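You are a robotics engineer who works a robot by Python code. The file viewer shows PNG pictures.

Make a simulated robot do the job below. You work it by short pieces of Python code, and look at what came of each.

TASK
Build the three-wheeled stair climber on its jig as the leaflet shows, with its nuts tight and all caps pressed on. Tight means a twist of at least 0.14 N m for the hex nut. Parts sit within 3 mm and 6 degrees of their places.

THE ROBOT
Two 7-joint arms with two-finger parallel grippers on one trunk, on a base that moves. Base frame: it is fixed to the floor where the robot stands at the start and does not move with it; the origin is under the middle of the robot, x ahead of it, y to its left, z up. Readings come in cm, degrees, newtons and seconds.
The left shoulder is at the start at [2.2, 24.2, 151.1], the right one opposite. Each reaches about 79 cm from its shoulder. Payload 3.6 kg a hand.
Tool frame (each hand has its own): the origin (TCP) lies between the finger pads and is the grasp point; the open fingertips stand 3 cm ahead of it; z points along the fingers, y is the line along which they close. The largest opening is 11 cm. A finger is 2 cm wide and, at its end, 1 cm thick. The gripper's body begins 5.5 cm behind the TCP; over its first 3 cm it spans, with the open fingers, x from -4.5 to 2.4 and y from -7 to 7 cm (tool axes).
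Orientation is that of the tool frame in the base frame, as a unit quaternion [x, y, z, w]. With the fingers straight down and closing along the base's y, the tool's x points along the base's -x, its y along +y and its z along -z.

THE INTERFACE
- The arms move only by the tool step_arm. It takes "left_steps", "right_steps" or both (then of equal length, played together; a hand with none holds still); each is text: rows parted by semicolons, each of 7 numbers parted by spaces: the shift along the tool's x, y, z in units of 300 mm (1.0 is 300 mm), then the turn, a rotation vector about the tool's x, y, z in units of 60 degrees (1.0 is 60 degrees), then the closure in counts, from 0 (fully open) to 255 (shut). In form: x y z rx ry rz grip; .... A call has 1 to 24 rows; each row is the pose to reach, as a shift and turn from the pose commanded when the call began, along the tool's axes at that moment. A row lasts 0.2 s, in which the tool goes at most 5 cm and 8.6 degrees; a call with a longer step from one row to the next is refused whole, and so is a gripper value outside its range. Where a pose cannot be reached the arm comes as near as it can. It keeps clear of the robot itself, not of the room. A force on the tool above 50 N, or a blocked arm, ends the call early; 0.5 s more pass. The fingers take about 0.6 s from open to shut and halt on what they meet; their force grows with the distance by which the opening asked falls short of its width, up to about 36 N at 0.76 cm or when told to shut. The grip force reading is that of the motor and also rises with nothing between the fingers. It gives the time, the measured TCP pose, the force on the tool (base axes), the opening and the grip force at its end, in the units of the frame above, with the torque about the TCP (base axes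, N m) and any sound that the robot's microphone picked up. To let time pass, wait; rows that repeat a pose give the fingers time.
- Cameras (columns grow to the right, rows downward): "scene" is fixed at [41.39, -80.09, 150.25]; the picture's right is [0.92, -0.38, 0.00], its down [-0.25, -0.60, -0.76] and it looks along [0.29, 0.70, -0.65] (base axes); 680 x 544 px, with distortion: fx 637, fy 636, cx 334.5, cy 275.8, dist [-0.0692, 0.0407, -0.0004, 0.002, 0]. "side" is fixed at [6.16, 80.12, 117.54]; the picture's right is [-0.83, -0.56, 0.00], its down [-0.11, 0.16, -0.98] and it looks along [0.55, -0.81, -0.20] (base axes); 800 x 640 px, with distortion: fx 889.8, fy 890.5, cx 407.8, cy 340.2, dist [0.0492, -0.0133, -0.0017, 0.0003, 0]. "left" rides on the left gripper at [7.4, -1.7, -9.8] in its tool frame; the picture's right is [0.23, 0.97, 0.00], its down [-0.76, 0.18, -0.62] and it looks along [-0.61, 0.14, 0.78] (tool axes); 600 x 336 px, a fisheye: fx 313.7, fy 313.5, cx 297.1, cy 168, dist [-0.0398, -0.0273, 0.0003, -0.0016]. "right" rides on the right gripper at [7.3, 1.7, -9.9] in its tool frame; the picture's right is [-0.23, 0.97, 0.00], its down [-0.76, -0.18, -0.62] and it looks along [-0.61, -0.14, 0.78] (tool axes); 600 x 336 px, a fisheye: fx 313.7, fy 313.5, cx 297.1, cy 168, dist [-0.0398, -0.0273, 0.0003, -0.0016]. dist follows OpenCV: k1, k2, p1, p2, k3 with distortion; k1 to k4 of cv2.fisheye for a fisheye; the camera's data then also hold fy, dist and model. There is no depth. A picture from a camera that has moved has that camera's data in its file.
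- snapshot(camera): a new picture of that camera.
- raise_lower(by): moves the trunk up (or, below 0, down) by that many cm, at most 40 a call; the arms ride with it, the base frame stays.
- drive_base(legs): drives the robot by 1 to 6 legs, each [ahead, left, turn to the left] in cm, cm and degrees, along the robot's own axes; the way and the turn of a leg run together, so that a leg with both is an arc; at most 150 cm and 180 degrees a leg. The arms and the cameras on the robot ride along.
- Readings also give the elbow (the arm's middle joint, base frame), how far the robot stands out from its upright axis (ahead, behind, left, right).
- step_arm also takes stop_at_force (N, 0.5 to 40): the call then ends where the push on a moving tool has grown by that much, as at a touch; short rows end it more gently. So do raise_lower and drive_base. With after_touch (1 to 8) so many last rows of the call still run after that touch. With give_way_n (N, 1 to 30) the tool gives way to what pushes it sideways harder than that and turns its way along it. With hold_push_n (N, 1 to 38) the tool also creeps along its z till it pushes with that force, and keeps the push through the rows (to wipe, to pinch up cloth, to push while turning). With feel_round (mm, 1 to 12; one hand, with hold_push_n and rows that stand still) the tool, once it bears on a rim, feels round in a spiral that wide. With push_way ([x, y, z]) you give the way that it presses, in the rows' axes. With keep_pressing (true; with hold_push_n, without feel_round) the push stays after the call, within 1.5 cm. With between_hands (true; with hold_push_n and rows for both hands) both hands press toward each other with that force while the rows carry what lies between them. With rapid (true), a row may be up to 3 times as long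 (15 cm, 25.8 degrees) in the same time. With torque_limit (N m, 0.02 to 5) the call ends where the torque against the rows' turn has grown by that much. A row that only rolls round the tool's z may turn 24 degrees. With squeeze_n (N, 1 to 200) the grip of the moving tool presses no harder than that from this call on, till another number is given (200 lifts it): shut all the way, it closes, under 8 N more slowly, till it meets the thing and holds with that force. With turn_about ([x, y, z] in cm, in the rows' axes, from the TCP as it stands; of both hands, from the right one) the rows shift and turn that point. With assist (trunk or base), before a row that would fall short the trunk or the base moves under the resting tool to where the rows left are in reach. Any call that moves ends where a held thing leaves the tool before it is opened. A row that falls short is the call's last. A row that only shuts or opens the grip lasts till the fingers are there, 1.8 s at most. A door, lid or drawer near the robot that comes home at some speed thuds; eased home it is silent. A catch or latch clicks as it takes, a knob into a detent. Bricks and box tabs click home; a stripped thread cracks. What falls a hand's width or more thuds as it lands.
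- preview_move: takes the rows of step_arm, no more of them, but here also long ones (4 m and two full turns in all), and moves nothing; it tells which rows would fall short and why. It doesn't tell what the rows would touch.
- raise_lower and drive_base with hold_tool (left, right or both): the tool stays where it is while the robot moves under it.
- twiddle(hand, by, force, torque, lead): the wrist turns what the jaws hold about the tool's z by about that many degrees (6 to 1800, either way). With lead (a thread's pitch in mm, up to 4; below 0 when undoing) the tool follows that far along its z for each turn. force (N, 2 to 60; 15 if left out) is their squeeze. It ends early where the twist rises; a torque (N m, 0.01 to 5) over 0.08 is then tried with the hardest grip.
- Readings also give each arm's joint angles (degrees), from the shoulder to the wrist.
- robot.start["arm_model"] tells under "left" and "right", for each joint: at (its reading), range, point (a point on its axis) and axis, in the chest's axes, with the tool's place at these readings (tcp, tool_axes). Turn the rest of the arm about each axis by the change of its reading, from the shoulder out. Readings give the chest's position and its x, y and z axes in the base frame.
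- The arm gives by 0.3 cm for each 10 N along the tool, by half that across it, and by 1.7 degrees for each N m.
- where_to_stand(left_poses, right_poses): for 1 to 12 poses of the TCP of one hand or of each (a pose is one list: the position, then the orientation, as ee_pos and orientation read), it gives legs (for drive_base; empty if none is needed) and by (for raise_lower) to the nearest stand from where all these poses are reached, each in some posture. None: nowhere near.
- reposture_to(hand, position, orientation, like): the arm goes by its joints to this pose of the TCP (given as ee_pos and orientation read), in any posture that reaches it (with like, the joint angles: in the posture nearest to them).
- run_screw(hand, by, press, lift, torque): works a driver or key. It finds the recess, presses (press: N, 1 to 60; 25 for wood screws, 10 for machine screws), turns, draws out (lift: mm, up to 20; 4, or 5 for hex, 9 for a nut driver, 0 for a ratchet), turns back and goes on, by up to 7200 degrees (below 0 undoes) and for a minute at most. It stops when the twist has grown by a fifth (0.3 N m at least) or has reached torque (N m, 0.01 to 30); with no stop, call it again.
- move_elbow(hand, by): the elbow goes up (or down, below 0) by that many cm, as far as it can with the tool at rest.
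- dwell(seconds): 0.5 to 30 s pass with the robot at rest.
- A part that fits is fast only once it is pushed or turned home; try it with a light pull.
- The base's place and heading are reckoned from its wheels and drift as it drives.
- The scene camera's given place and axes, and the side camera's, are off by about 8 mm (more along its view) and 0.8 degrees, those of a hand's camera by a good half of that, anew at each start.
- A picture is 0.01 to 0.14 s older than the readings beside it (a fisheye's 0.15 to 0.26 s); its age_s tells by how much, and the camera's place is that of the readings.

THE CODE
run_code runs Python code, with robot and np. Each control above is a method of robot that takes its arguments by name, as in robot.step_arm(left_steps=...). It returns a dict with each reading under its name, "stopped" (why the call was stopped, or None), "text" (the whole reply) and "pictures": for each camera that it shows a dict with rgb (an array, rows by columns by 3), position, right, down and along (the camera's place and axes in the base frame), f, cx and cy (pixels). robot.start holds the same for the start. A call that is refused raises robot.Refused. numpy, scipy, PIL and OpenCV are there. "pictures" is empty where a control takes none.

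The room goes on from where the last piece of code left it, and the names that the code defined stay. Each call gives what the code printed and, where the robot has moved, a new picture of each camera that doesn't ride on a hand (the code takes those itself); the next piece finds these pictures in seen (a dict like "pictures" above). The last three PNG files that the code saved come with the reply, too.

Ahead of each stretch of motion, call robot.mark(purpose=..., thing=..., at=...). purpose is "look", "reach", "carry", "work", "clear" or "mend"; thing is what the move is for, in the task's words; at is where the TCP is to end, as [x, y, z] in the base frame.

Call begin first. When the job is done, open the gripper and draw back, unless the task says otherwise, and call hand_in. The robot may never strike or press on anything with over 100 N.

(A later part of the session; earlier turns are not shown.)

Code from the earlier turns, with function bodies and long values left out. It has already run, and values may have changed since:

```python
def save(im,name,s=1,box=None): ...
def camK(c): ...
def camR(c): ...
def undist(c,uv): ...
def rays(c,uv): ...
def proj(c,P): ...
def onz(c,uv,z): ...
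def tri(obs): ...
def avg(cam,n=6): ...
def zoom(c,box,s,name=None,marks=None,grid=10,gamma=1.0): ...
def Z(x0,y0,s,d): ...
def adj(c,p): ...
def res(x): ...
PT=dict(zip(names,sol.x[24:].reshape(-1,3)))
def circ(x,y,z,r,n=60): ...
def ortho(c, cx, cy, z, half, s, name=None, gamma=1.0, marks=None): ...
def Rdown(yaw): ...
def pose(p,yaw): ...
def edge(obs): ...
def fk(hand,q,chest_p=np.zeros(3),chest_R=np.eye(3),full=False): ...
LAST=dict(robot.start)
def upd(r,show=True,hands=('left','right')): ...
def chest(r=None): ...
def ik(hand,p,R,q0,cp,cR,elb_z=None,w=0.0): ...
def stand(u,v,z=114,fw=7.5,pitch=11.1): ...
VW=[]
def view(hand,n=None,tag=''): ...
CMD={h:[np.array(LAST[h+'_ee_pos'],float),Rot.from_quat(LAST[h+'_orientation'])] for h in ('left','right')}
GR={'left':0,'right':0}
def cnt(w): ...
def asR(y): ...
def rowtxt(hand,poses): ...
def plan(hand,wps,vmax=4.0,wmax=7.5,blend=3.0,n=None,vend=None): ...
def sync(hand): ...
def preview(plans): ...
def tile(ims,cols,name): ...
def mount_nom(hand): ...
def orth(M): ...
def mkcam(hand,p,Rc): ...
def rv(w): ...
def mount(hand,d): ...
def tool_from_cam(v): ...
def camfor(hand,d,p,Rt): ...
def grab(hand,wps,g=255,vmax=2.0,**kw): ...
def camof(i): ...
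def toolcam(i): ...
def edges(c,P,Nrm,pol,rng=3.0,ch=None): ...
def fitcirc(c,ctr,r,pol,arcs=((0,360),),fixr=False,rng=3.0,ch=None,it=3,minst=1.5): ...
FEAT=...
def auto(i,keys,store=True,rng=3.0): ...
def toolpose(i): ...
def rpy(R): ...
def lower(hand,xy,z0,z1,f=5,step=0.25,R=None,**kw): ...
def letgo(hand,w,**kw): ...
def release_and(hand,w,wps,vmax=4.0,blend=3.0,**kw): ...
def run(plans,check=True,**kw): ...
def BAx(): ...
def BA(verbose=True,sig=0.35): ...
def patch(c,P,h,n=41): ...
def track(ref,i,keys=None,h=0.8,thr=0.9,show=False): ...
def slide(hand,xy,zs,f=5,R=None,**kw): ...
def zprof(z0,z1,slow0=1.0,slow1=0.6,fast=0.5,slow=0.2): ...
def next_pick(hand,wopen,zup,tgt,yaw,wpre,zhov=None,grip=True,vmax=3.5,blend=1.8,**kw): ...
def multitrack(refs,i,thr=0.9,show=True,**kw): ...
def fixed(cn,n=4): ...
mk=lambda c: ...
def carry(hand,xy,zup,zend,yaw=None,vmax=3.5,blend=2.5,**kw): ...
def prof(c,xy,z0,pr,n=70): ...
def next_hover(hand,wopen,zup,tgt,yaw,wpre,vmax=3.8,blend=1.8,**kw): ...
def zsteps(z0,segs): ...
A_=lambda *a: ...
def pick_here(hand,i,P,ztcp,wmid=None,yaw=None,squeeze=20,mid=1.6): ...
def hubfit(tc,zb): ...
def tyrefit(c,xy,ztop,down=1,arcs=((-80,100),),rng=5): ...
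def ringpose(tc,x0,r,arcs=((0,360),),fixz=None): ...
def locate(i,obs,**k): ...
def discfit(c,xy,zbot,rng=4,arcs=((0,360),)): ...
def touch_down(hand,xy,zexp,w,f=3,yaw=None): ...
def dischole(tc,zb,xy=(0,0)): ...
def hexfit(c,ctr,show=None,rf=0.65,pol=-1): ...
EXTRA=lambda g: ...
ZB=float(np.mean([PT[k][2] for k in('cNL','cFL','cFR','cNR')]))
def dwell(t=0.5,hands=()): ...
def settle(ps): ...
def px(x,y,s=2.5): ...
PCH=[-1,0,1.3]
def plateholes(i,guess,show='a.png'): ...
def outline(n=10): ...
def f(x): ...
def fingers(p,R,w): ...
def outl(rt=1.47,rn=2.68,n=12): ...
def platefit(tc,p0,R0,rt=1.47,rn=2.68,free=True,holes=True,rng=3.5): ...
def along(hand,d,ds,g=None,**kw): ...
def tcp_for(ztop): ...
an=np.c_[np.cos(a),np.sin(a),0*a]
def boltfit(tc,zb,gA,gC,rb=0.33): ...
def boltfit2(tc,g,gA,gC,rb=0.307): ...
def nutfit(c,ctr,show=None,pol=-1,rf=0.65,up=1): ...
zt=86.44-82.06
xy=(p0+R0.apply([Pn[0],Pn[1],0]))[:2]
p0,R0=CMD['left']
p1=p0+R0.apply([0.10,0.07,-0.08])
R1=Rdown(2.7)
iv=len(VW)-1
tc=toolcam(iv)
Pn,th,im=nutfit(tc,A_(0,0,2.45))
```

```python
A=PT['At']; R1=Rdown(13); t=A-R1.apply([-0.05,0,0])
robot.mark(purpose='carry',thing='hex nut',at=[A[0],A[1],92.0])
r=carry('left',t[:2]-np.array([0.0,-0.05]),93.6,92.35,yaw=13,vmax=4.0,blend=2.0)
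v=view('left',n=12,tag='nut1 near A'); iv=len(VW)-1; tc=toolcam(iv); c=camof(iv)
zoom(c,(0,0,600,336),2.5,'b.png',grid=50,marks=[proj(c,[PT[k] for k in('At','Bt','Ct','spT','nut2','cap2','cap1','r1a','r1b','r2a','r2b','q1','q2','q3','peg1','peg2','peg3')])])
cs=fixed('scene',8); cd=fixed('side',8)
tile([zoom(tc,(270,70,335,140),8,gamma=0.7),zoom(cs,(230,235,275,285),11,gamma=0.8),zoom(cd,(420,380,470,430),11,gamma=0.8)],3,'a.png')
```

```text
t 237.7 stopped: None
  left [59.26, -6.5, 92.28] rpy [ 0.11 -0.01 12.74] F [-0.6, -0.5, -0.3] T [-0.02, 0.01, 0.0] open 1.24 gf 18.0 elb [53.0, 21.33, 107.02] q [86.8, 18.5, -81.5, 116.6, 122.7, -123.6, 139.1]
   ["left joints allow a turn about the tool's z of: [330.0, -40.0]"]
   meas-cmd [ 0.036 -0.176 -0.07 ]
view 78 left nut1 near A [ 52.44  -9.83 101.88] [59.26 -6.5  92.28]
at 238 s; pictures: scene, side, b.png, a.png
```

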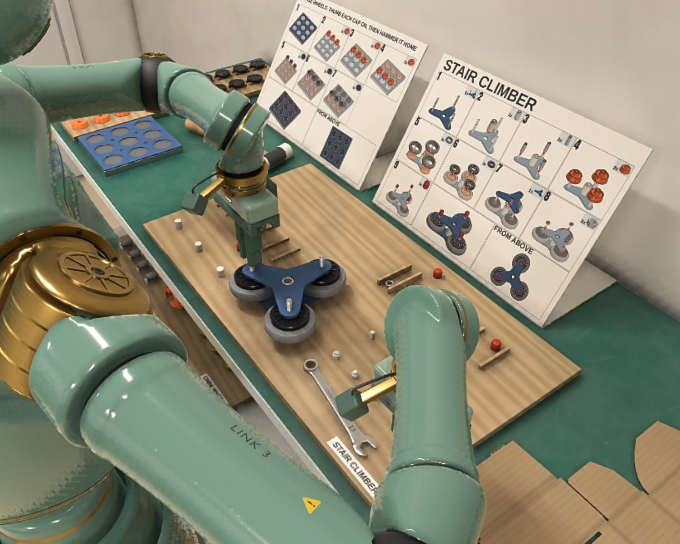

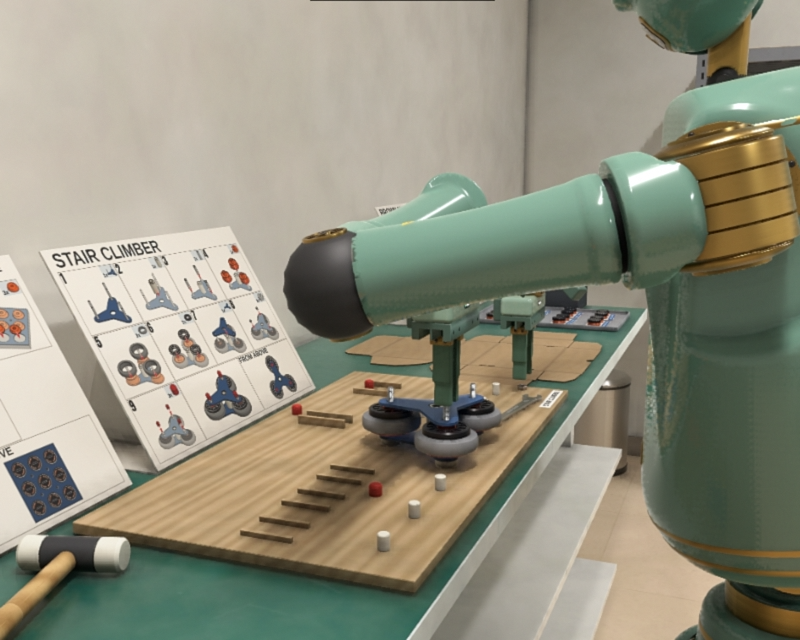

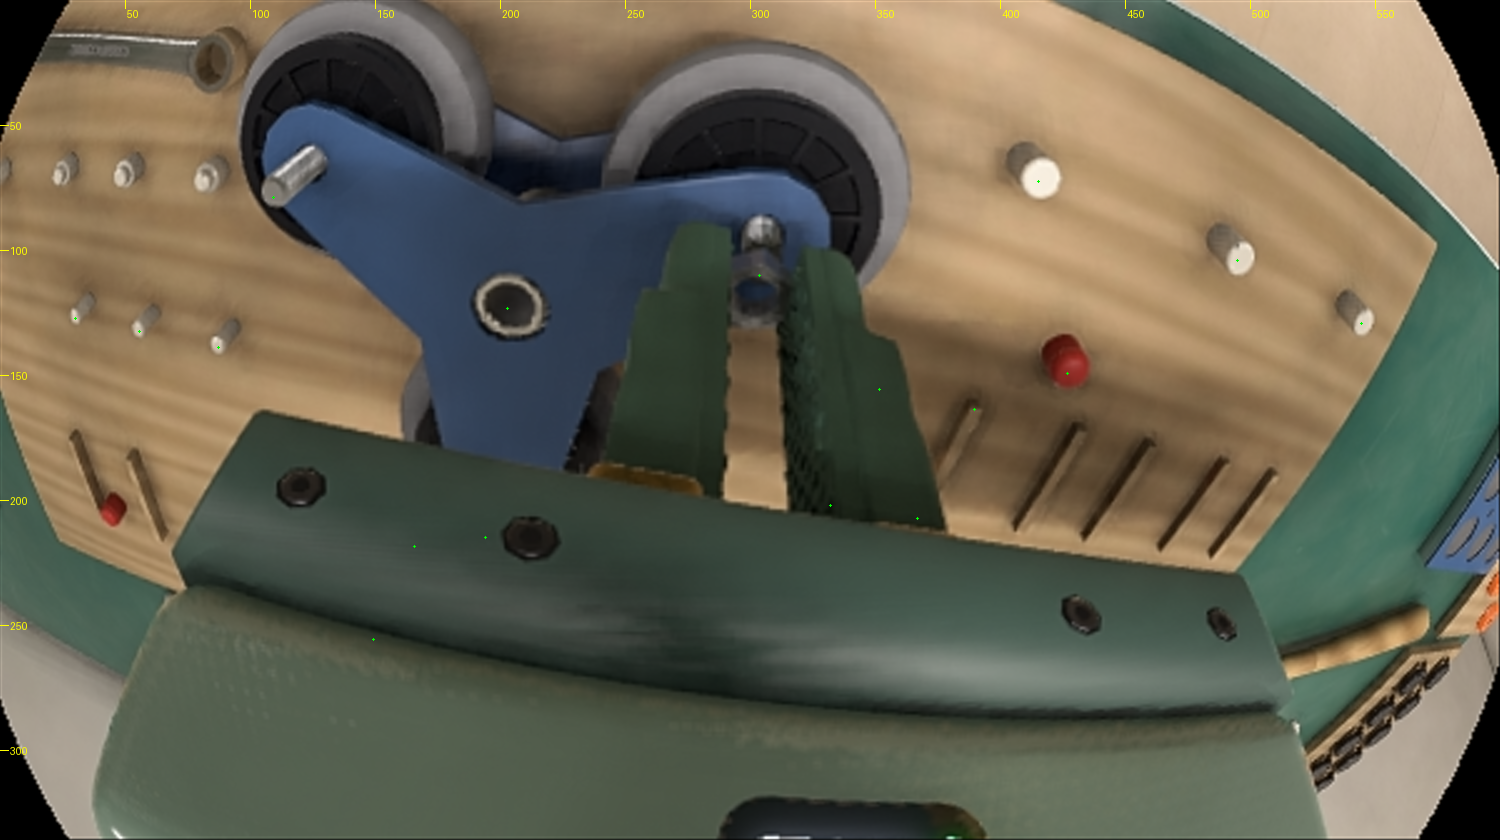

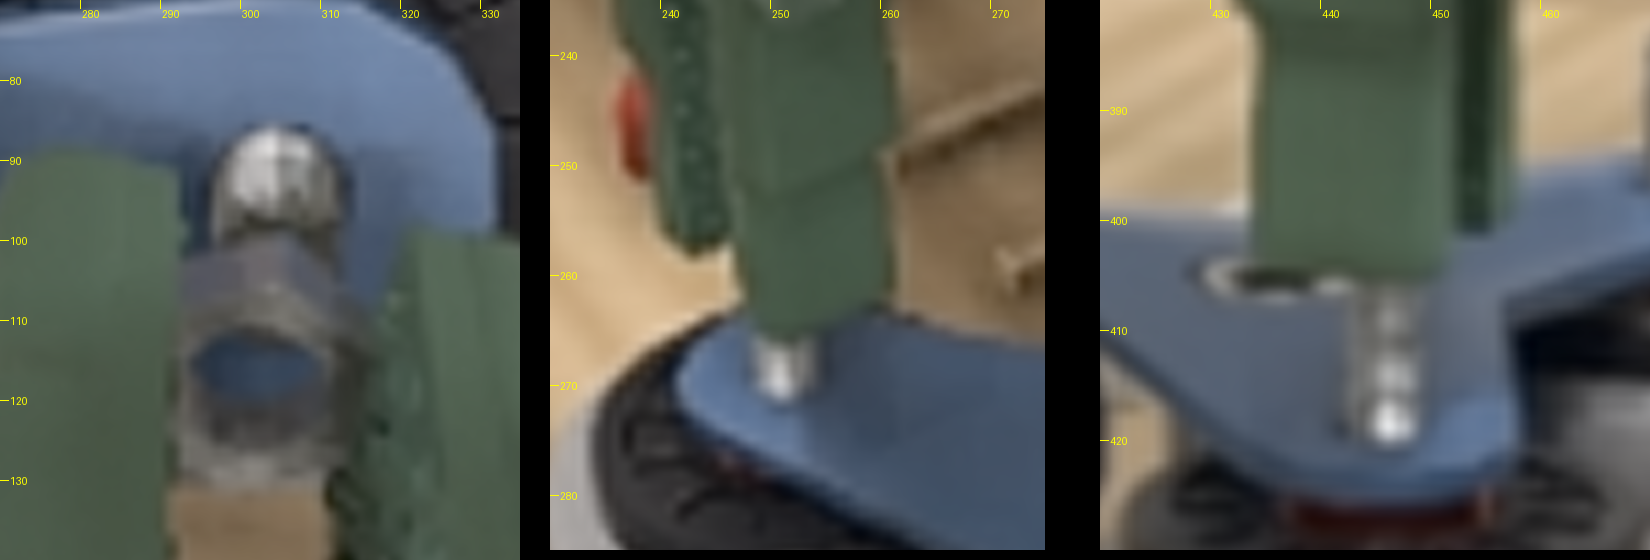

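```python
print(FEAT)
def landm(i,keys,extra=None,rng=3.5):
    c=camof(i); obs={}; ims=[]
    for k in keys:
        if k in('At','Bt','Ct'): f=fitcirc(c,PT[k],0.31,-1,rng=rng)
        elif k=='spT': f=fitcirc(c,PT[k],0.63,1,rng=rng)
        else: f=fitcirc(c,PT[k],FEAT[k][0],FEAT[k][1],rng=rng)
        if f is None: print(k,'fail'); continue
        print(k,np.round(f['p'][:2]-PT[k][:2],2),'r %.2f res %.2f'%(f['r'],f['res']),end=' | '); obs[k]=f['uv']; u=f['uv']
        ims.append(zoom(c,(u[0]-18,u[1]-18,u[0]+18,u[1]+18),7,marks=[f['E'],(u,(255,0,0))],gamma=0.8))
    print()
    if extra: obs.update(extra)
    return obs,ims
obs,ims=landm(78,['Ct','spT','peg1','peg2','peg3'])
obs.update({k:v for k,v in multitrack([23,31,8],78).items() if k in('q1','q2','q3','r2a')})
p,R=locate(78,obs); c=camof(78)
for k in obs: print(k,np.round(proj(c,PT[k])[0]-obs[k],2))
print('bolt in tool',R.T@(PT['At']-p))
fh=fitcirc(c,A_(*PT['At'][:2],87.17),0.46,1,arcs=((120,270),),fixr=True,ch=PCH); print('hole A',fh['p'][:2]-PT['At'][:2],R.T@(fh['p']-p))
u=fh['uv']; ims.append(zoom(c,(u[0]-18,u[1]-10,u[0]+18,u[1]+26),7,marks=[fh['E'],(proj(c,PT['At']+an*.31),(255,0,0))],gamma=0.7))
tile(ims,6,'a.png')
```

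```text
{'sp': (0.63, 1), 'sl1': (0.42, 1), 'sl2': (0.42, 1), 'sl3': (0.42, 1), 'nut1': (0.42, 1), 'nut2': (0.42, 1), 'nut3': (0.42, 1), 'hub1': (0.67, 1), 'hub2': (0.67, 1), 'hub3': (0.67, 1), 'O': (1.0, 1), 'spT': (0.63, 1), 'peg1': (0.58, -1), 'peg2': (0.58, -1), 'peg3': (0.58, -1), 'P1': (0.45, 0), 'P2': (0.45, 0), 'P3': (0.45, 0), 'Pc': (0.98, 0), 'q1': (0.38, -1), 'q2': (0.38, -1), 'q3': (0.38, -1), 'qs': (0.57, -1)}
Ct [-0.08 -0.08] r 0.30 res 0.16 | spT [-0.12  0.01] r 0.63 res 0.22 | peg1 [-0.13  0.07] r 0.60 res 0.24 | peg2 [-0.14  0.03] r 0.60 res 0.16 | peg3 [-0.13 -0.01] r 0.60 res 0.16 | 
peg3(-0.14,0.01|0.97) peg2(-0.13,0.02|0.98) peg1(-0.12,0.07|0.98) Ct(0.33,-0.20|0.30) sp1(-0.09,-0.04|0.97) sp2(-0.11,-0.02|0.95) sp3(-0.09,-0.07|0.94) cap1(-0.18,-0.05|0.98) q1(-0.10,-0.07|0.97) q2(-0.10,-0.07|0.98) q3(-0.07,-0.08|0.95)
spT(-0.11,-0.00|0.88) Ct(-0.28,-0.03|0.39) Ab(0.12,-0.45|0.22) r1a(-0.07,0.45|0.13) r2a(-0.14,-0.04|0.92) r1b(-0.06,0.28|0.38) r2b(-0.26,0.31|0.20)
view 78 n 9 rms 0.64 tool [59.425 -6.433 92.005] [ 0.185 -0.167 12.77 ] tool-cmd [ 0.201 -0.109 -0.345]
Ct [ 0.37 -0.13]
spT [-0.73  0.05]
peg1 [-0.1  -0.19]
peg2 [-0.1  -0.04]
peg3 [0.05 0.1 ]
q1 [0.1  0.07]
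q2 [-0.01  0.08]
q3 [ 0.01 -0.1 ]
r2a [0.12 0.32]
bolt in tool [0.142 0.092 3.121]
hole A [-0.075  0.017] [0.217 0.121 4.835]
at 238 s; pictures: a.png
```

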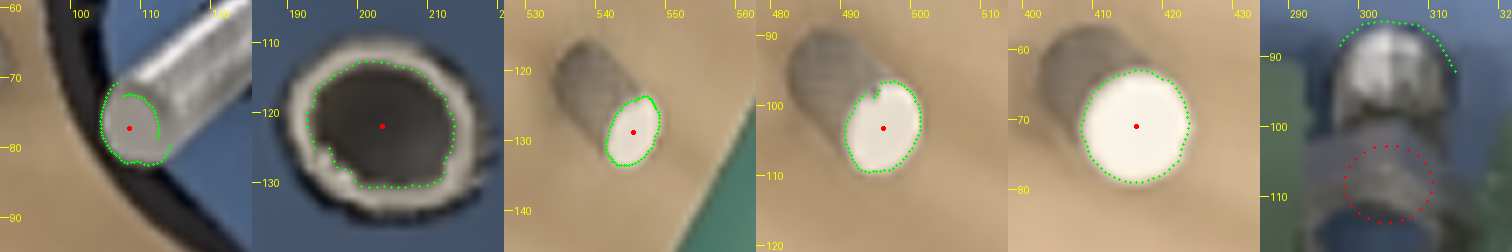

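```python
p0,R0=CMD['left']; d=R0.apply([0.20,0.10,0])
r=run({'left':[(p0+d*0.5+A_(0,0,.1),R0,255),(p0+d+A_(0,0,.1),R0,255),(p0+d+A_(0,0,.08),R0,255),(p0+d+A_(0,0,.08),R0,255)]})
v=view('left',n=12,tag='nut1 near A 2'); iv=len(VW)-1
def relocate(i,ref,keys=('Ct','spT')):
    obs=multitrack([ref],i,show=False)
    p,R=locate(i,obs); return p,R
p,R=relocate(iv,78); c=camof(iv); print('bolt in tool',R.T@(PT['At']-p))
fh=fitcirc(c,A_(*PT['At'][:2],87.17),0.46,1,arcs=((120,270),),fixr=True,ch=PCH); print('hole A',fh['p'][:2]-PT['At'][:2],R.T@(fh['p']-p))
tc=toolcam(iv); zoom(tc,(270,70,335,140),10,'a.png',gamma=0.7,marks=[(proj(c,PT['At']+an*.31),(255,0,0))])
```

```text
t 238.6 stopped: None
  left [59.17, -6.43, 92.27] rpy [ 0.23 -0.03 12.74] F [-0.2, 0.0, 0.2] T [-0.04, -0.01, -0.01] open 1.24 gf 17.7 elb [53.2, 21.62, 107.29] q [87.1, 18.6, -81.6, 117.1, 123.0, -123.5, 139.5]
   ["left joints allow a turn about the tool's z of: [330.0, -100.0]"]
   meas-cmd [ 0.164 -0.159 -0.16 ]
view 79 left nut1 near A 2 [ 52.2   -9.75 102.02] [59.17 -6.43 92.27]
view 79 n 9 rms 0.71 tool [59.12  -6.379 92.163] [ 0.144 -0.085 12.726] tool-cmd [ 0.114 -0.108 -0.267]
bolt in tool [-0.147 -0.026  3.279]
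hole A [-0.073  0.024] [-0.078  0.009  4.993]
at 239 s; pictures: scene, side, a.png
```

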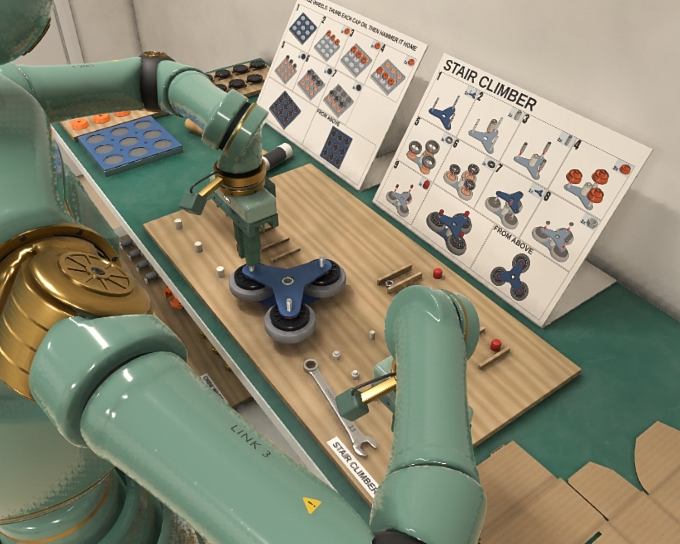

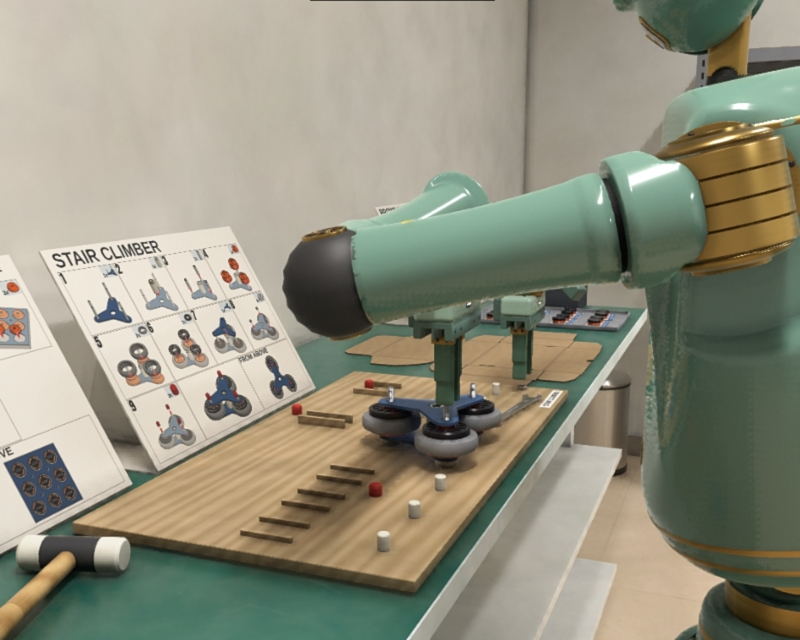

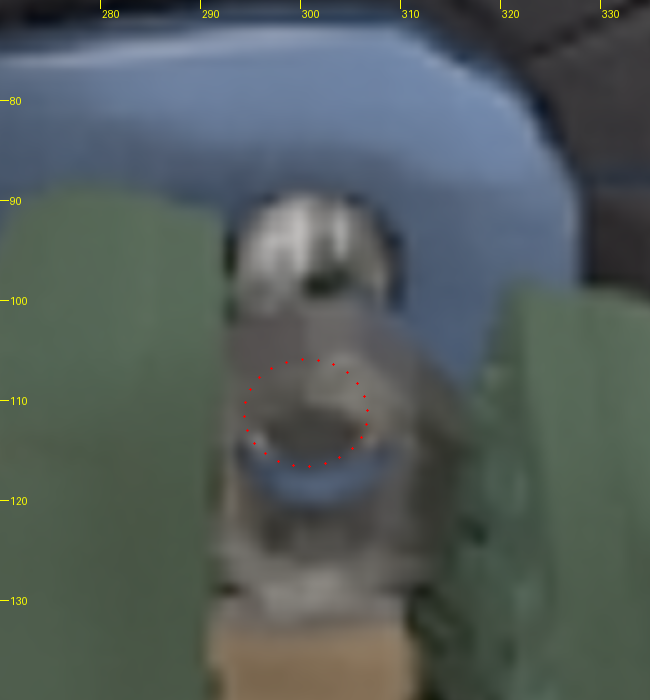

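```python
p0,R0=CMD['left']; xy=(p0+R0.apply([-0.03,0,0]))[:2]
r=slide('left',xy,zsteps(p0[2],[(91.2,.08)]),f=4)
v=view('left',n=12,tag='nut1 on A'); iv=len(VW)-1
p,R=relocate(iv,78); c=camof(iv); print('bolt in tool',R.T@(PT['At']-p))
tc=toolcam(iv); zoom(tc,(270,70,335,140),10,'a.png',gamma=0.7,marks=[(proj(c,PT['At']+an*.31),(255,0,0))])
```

```text
t 240.9 stopped: stopped in row 9 (left hand): the force on the tool changed by as much as was asked; the commanded pose now lies on the row's line, as far along as the tool got
  left [59.16, -6.39, 91.87] rpy [ 0.23 -0.03 12.74] F [1.0, -0.2, -0.4] T [-0.04, 0.0, 0.0] open 1.24 gf 17.9 elb [52.91, 21.88, 106.96] q [86.5, 18.7, -81.9, 116.9, 122.1, -123.2, 139.0]
   ["left joints allow a turn about the tool's z of: [330.0, -40.0]", "stopped in row 9 (left hand): the force on the tool changed by as much as was asked; the commanded pose now lies on the row's line, as far along as the tool got"]
   meas-cmd [ 0.124 -0.125  0.67 ]
view 80 left nut1 on A [ 52.29  -9.82 101.61] [59.16 -6.39 91.87]
view 80 n 9 rms 0.54 tool [59.209 -6.38  91.762] [ 0.212 -0.084 12.746] tool-cmd [ 0.174 -0.116 -0.12 ]
bolt in tool [-0.061 -0.007  2.878]
at 241 s; pictures: scene, side, a.png
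```

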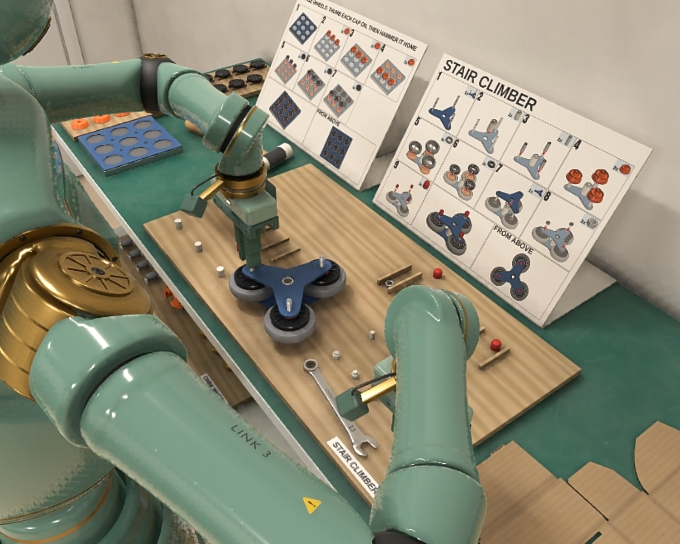

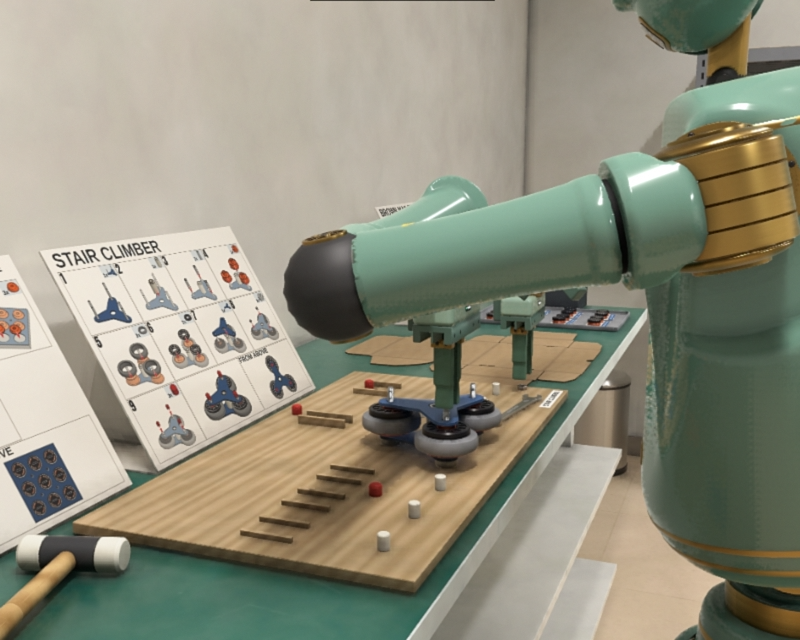

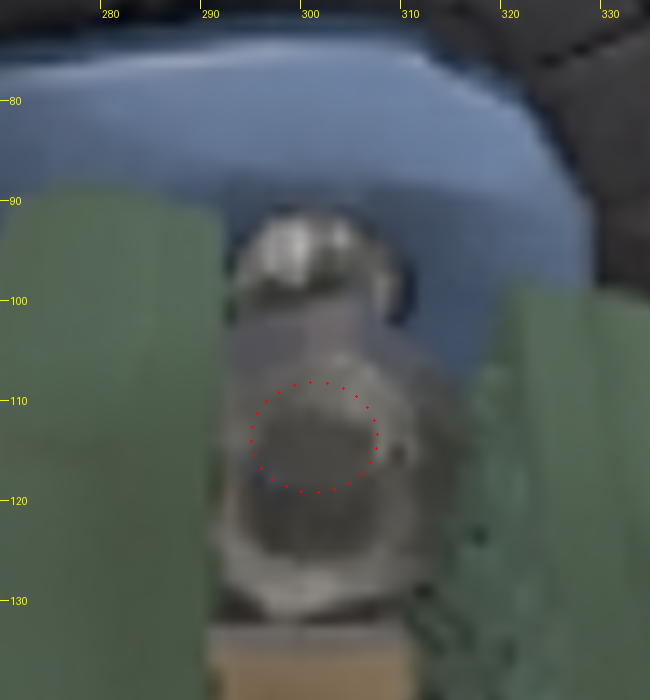

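```python
robot.mark(purpose='work',thing='hex nut',at=[A[0],A[1],90.3])
r=upd(robot.twiddle(hand='left',by=360,force=15,torque=0.2,lead=1.25),hands=('left',)); sync('left'); GR['left']=cnt(LAST['left_opening'])
v=view('left',n=12,tag='nut1 1 turn'); iv=len(VW)-1
c=camof(iv); tc=toolcam(iv)
zoom(c,(0,0,600,336),2.5,'b.png',grid=50,marks=[proj(c,[PT[k] for k in('At','Bt','Ct','spT','nut2','cap2','cap1','r1a','r1b','r2a','r2b','q1','q2','q3','peg1','peg2','peg3')])])
cs=fixed('scene',8); cd=fixed('side',8)
tile([zoom(tc,(270,70,335,140),8,gamma=0.7),zoom(cs,(230,235,275,285),11,gamma=0.8),zoom(cd,(420,380,470,430),11,gamma=0.8)],3,'a.png')
```

```text
t 260.4 stopped: the grip shut on nothing
  left [59.29, -6.32, 91.39] rpy [  -0.22   -0.14 -117.33] F [0.7, -0.9, 1.5] T [-0.03, -0.01, -0.03] open 0.71 gf 18.1 elb [53.49, 21.83, 111.12] q [96.0, 19.3, -92.0, 116.6, 119.0, -108.0, 1.7]
   ['fingers rolled: 310.0', 'strokes: 2', 'stopped: the grip shut on nothing']
view 81 left nut1 1 turn [ 61.02   0.98 101.36] [59.29 -6.32 91.39]
at 260 s; pictures: scene, side, b.png, a.png
```

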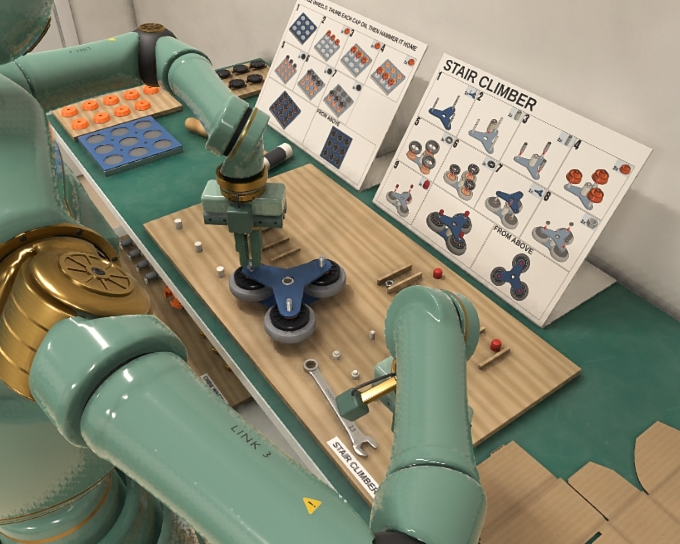

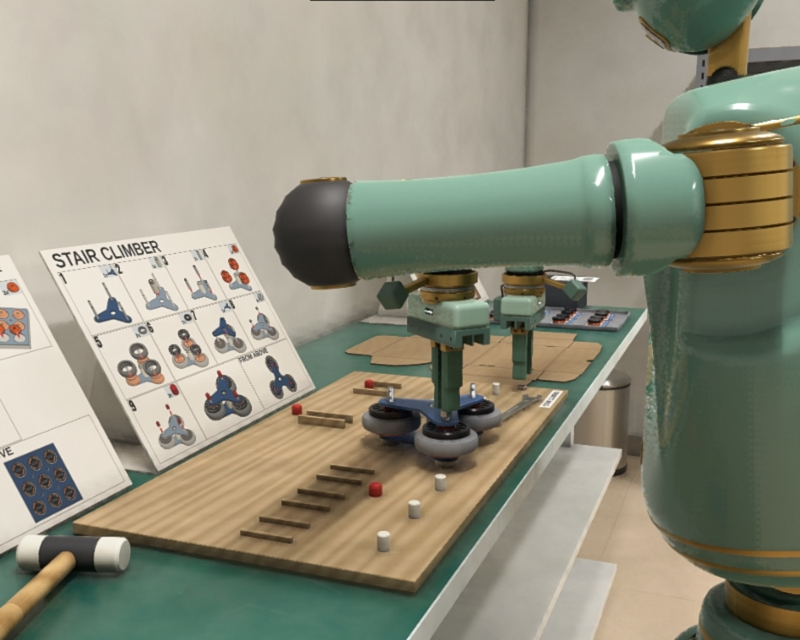

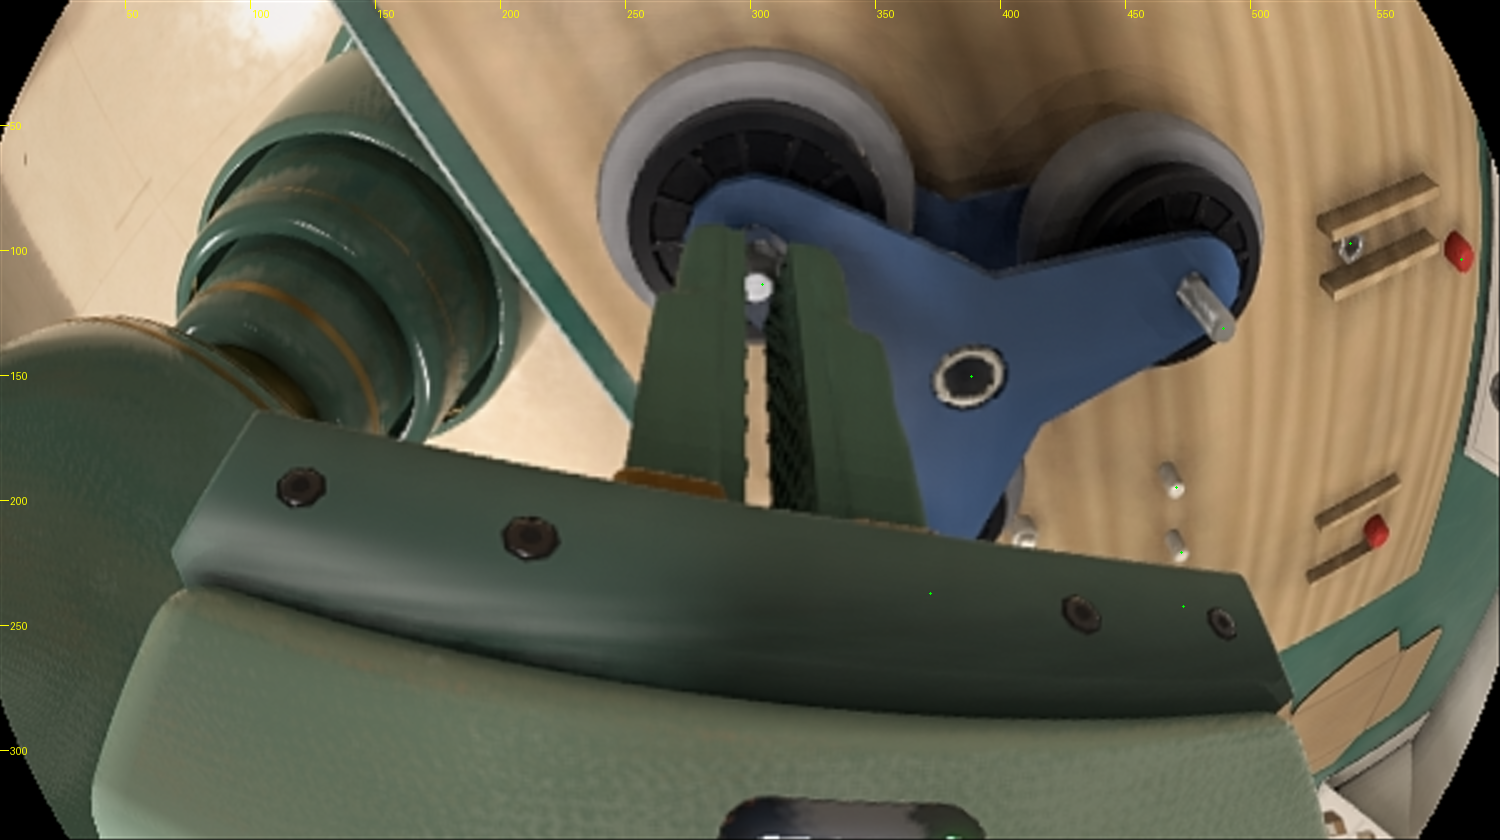

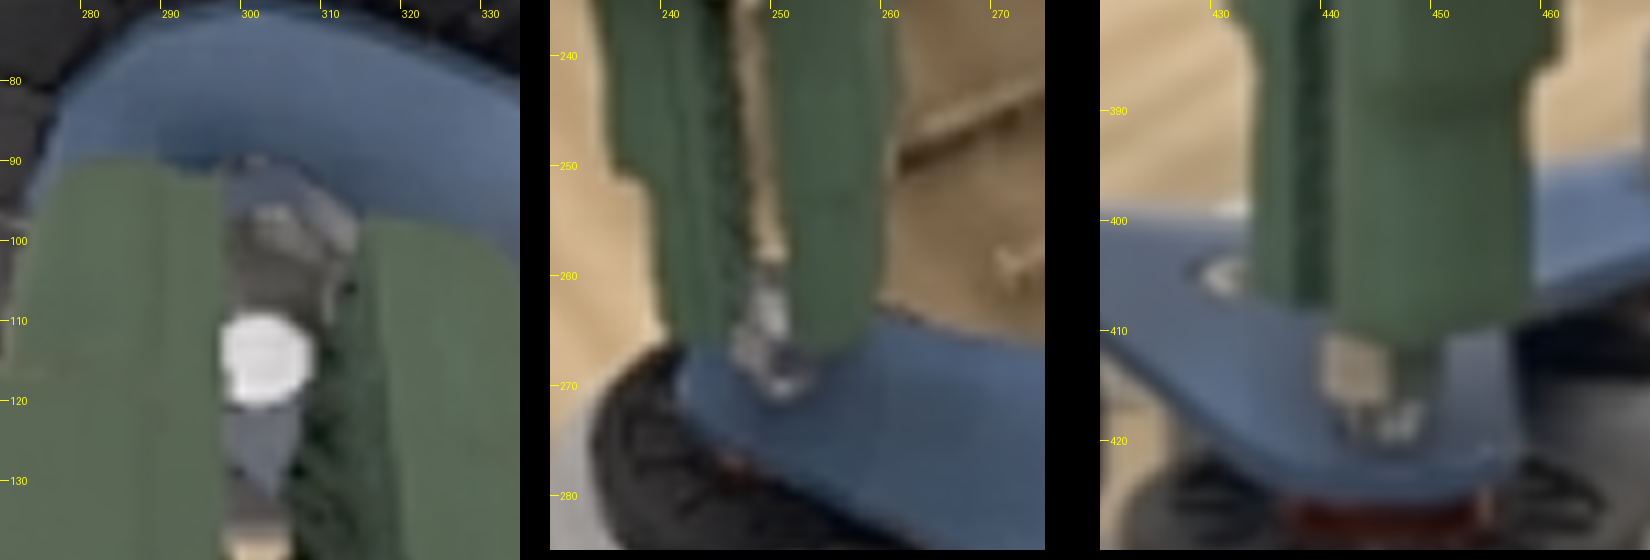

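```python
obs,ims=landm(81,['Bt','spT','At'])
obs.update({'q1':px(1176,488),'q2':px(1181,553),'nut2':px(1351,244)})
p,R=locate(81,obs); c=camof(81); print('bolt in tool',R.T@(PT['At']-p))
for z in(88.88,88.5,88,87.5,87.2): print(z,proj(cd,A_(*A[:2],z)),proj(cs,A_(*A[:2],z)),proj(c,A_(*A[:2],z)))
def hexpts(ctr,th,z0,h=0.65):
    a=np.radians(th+30+60*np.arange(6)); C=np.c_[np.cos(a),np.sin(a)]*0.75+ctr[:2]
    return np.vstack([np.c_[C,np.full(6,z0)],np.c_[C,np.full(6,z0+h)]])
ims=[]
for c_,s_ in((c,12),(cs,18),(cd,16)):
    u=proj(c_,A_(*A[:2],88.0))[0]; h=260/s_
    ims.append(zoom(c_,(u[0]-h,u[1]-h,u[0]+h,u[1]+h),s_,gamma=0.7,marks=[(proj(c_,[A_(*A[:2],z) for z in(88.88,88.5,88,87.5,87.2)]),(255,0,0))]))
tile(ims,3,'a.png')
```

```text
Bt [-0.15  0.16] r 0.41 res 0.35 | spT [-0.08 -0.04] r 0.65 res 0.27 | At [-0.14 -0.03] r 0.30 res 0.14 | 
view 81 n 6 rms 1.93 tool [59.235 -6.384 91.514] [  -0.232   -0.111 -117.489] tool-cmd [-0.055 -0.064  0.124]
bolt in tool [0.041 0.034 2.629]
88.88 [[446.153 404.321]] [[250.556 260.276]] [[302.84 114.63]]
88.5 [[446.136 407.433]] [[250.768 262.219]] [[302.77  110.897]]
88 [[446.114 411.522]] [[251.046 264.76 ]] [[302.68  106.227]]
87.5 [[446.092 415.602]] [[251.322 267.284]] [[302.595 101.813]]
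87.2 [[446.079 418.047]] [[251.487 268.791]] [[302.545  99.279]]
at 260 s; pictures: a.png
```

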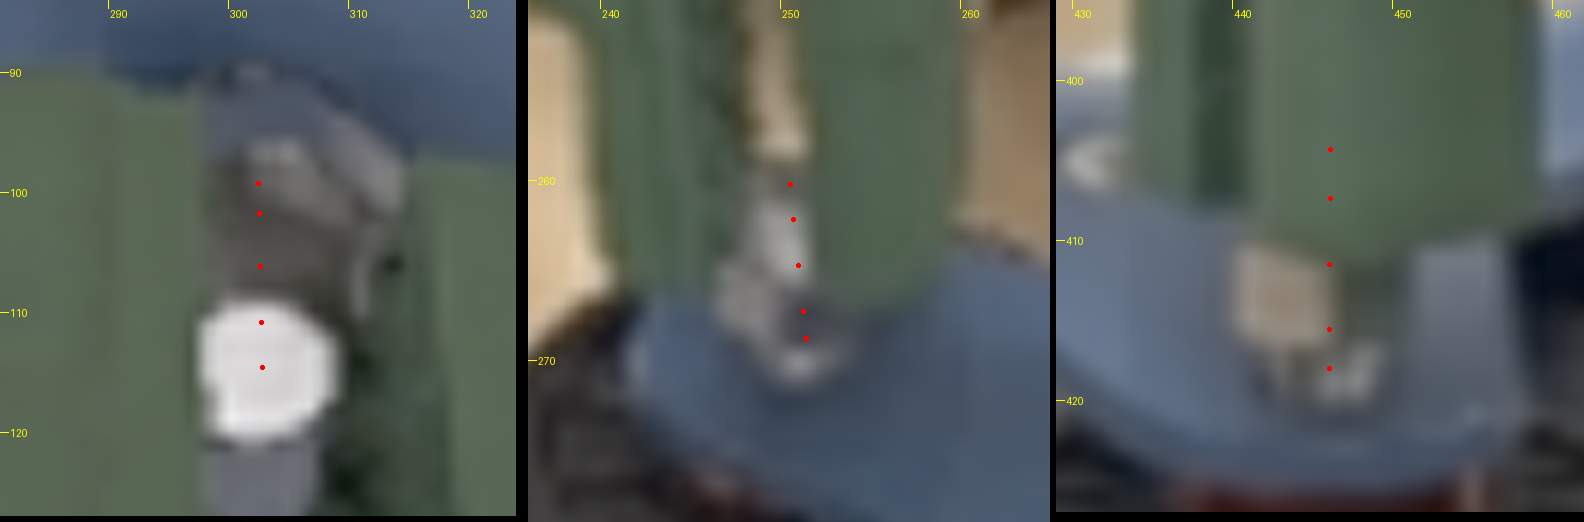

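```python
p0,R0=CMD['left']; R1=Rdown(-117.3); p1=p0+R0.apply([0.02,0.02,0])+A_(0,0,-0.72); g=cnt(2.2)
r=run({'left':[(p0,R0,g),(p0+(p1-p0)*0.5,R1,g),(p1,R1,g),(p1,R1,g),(p1,R1,g)]})
def nutlook(hand,B,tag):
    v=view(hand,tag=tag); iv=len(VW)-1; c=camof(iv); cs=fixed('scene',8); cd=fixed('side',8)
    ims=[]
    for c_,s_ in((c,10),(cs,16),(cd,14)):
        u=proj(c_,A_(*B[:2],88.0))[0]; h=260/s_
        ims.append(zoom(c_,(u[0]-h,u[1]-h,u[0]+h,u[1]+h),s_,gamma=0.7,marks=[(proj(c_,[A_(*B[:2],z) for z in(88.88,88.5,88,87.5,87.15)]),(255,0,0))]))
    return iv,ims
iv,ims=nutlook('left',A,'round nut1'); tile(ims,3,'a.png')
p,R=relocate(iv,81); print('bolt in tool',R.T@(A-p))
```

```text
t 261.8 stopped: None
  left [59.32, -6.38, 90.72] rpy [  -0.31   -0.08 -117.33] F [1.0, -0.3, 0.5] T [-0.02, 0.04, -0.02] open 2.21 gf 0.0 elb [53.65, 22.06, 110.75] q [95.0, 19.2, -92.3, 116.2, 117.7, -107.6, 1.2]
   ["left joints allow a turn about the tool's z of: [200.0, -230.0]"]
   meas-cmd [ 0.003 -0.069  0.05 ]
view 82 left round nut1 [ 61.22   1.05 100.52] [59.32 -6.38 90.72]
view 82 n 4 rms 3.30 tool [59.231 -6.36  90.823] [  -0.335   -0.055 -117.458] tool-cmd [-0.086 -0.049  0.153]
bolt in tool [0.019 0.049 1.938]
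at 262 s; pictures: scene, side, a.png
```

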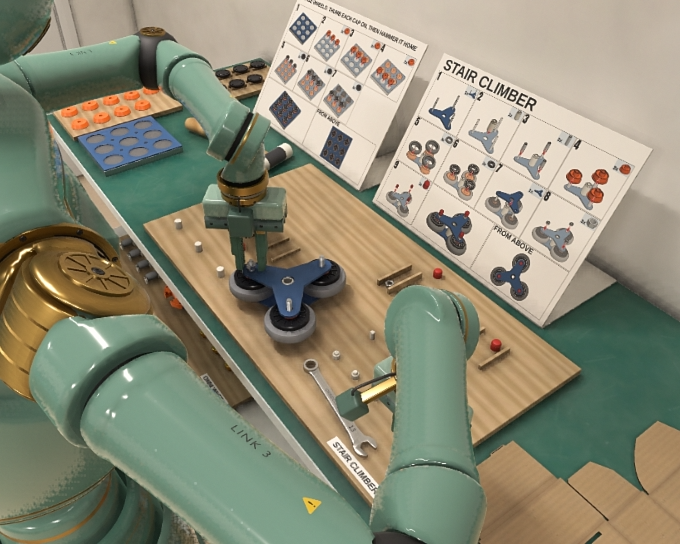

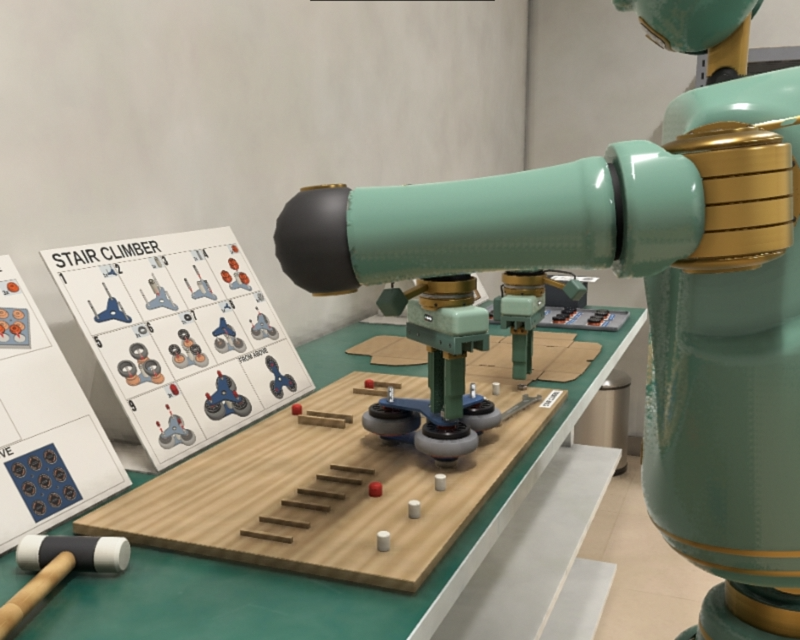

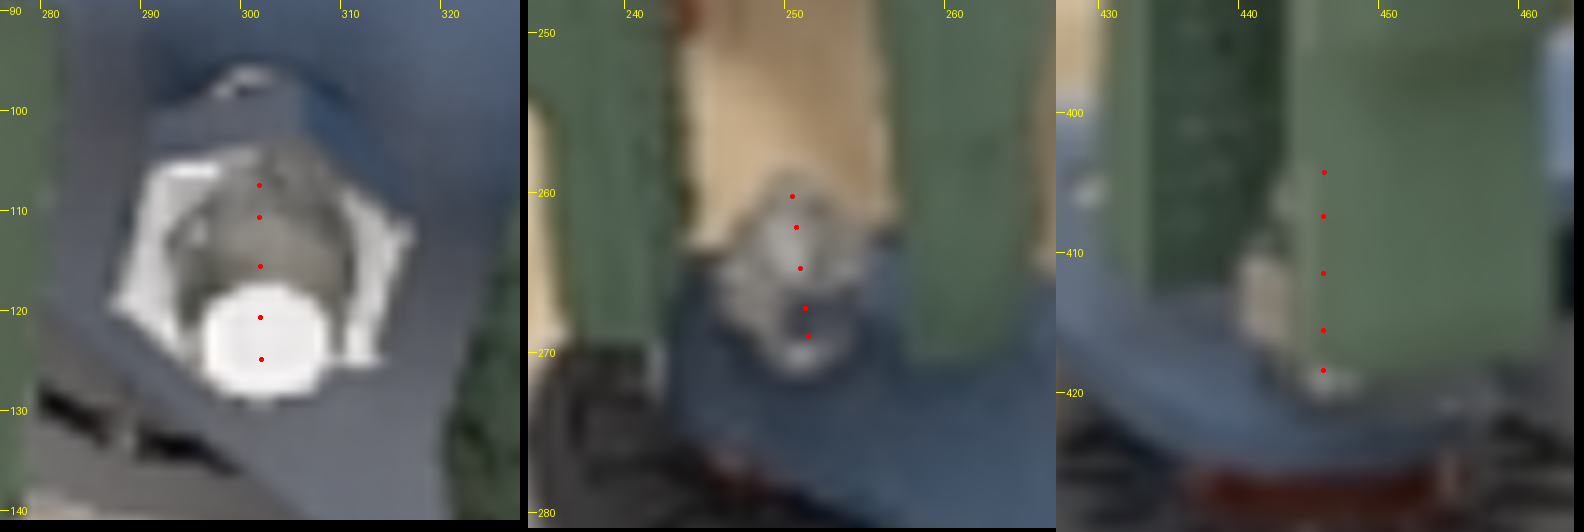

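```python
r=upd(robot.twiddle(hand='left',by=180,force=15,torque=0.2,lead=1.25),hands=('left',)); sync('left'); GR['left']=cnt(LAST['left_opening'])
iv,ims=nutlook('left',A,'nut1 turned'); tile(ims,3,'a.png')
```

```text
t 269.9 stopped: None
  left [59.29, -6.3, 90.85] rpy [ 0.    0.   62.77] F [0.0, 0.3, 0.1] T [0.02, -0.04, -0.02] open 2.16 gf 0.1 elb [52.69, 21.5, 105.25] q [83.3, 18.8, -80.7, 116.5, 120.3, -125.0, -171.2]
   ['fingers rolled: 180.0', 'strokes: 2']
view 83 left nut1 turned [ 57.36 -13.69 100.53] [59.29 -6.3  90.85]
at 270 s; pictures: scene, side, a.png
```

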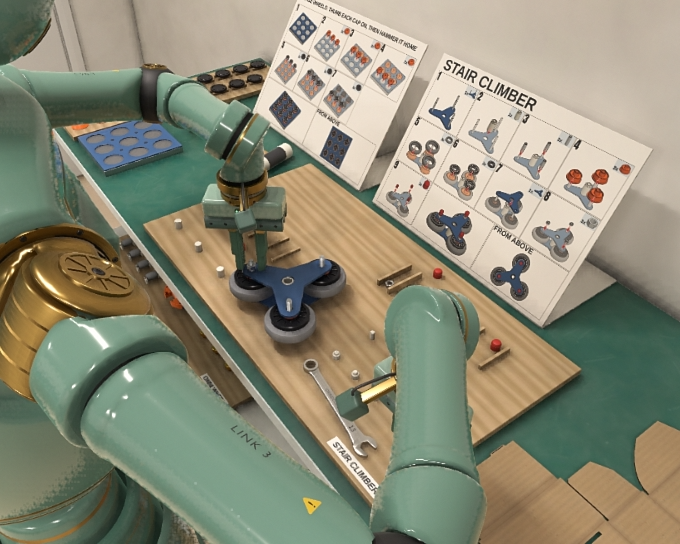

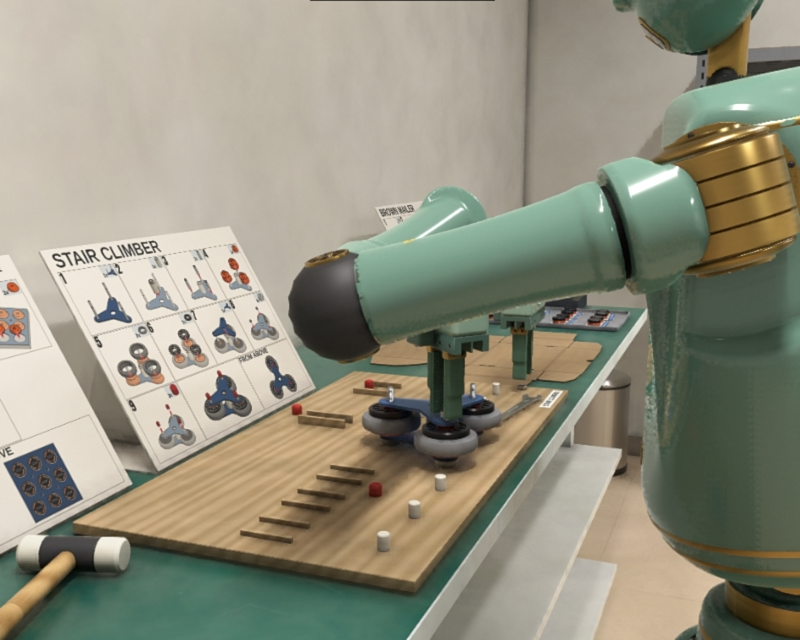

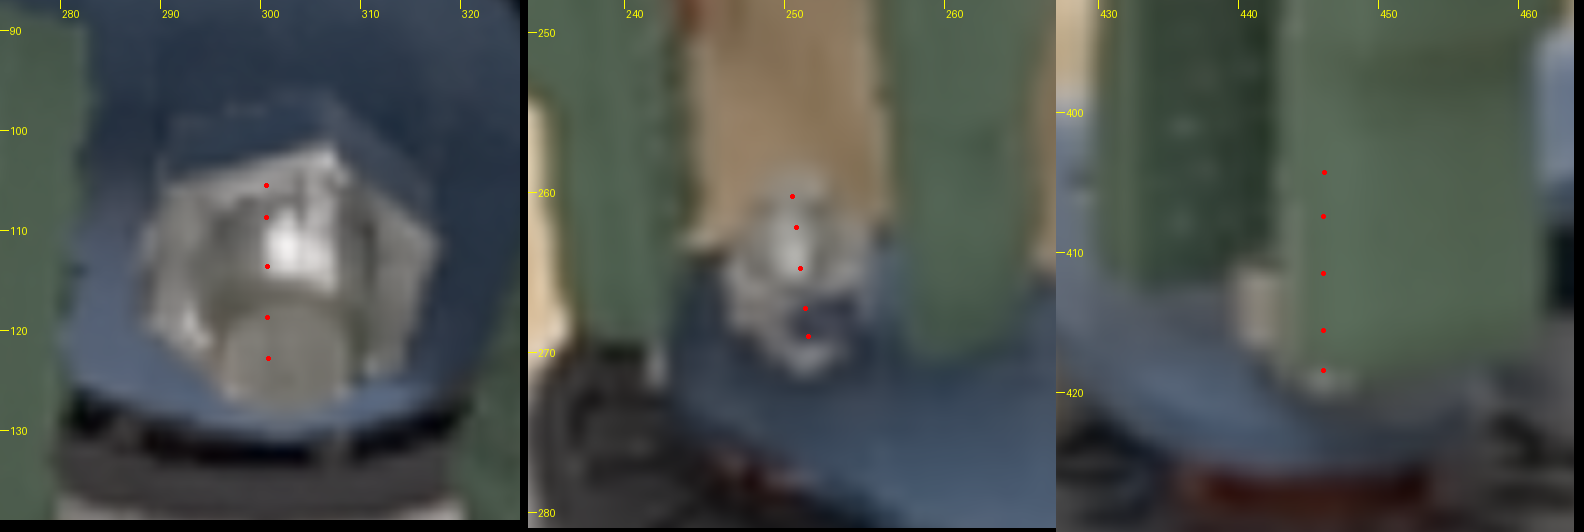

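```python
r=upd(robot.twiddle(hand='left',by=1440,force=15,torque=0.2,lead=1.25),hands=('left',)); sync('left'); GR['left']=cnt(LAST['left_opening'])
iv,ims=nutlook('left',A,'nut1 tight?'); tile(ims,3,'a.png')
```

```text
t 335.9 stopped: None
  left [59.27, -6.28, 90.56] rpy [ 0.28  0.24 62.01] F [0.0, -0.5, 0.9] T [-0.03, -0.02, -0.02] open 4.14 gf 0.1 elb [52.61, 21.61, 105.18] q [83.6, 19.0, -81.3, 116.5, 119.9, -123.9, -172.6]
   ['fingers rolled: 900.0', 'strokes: 6']
view 84 left nut1 tight? [ 57.36 -13.69 100.38] [59.27 -6.28 90.56]
at 336 s; pictures: scene, side, a.png
```

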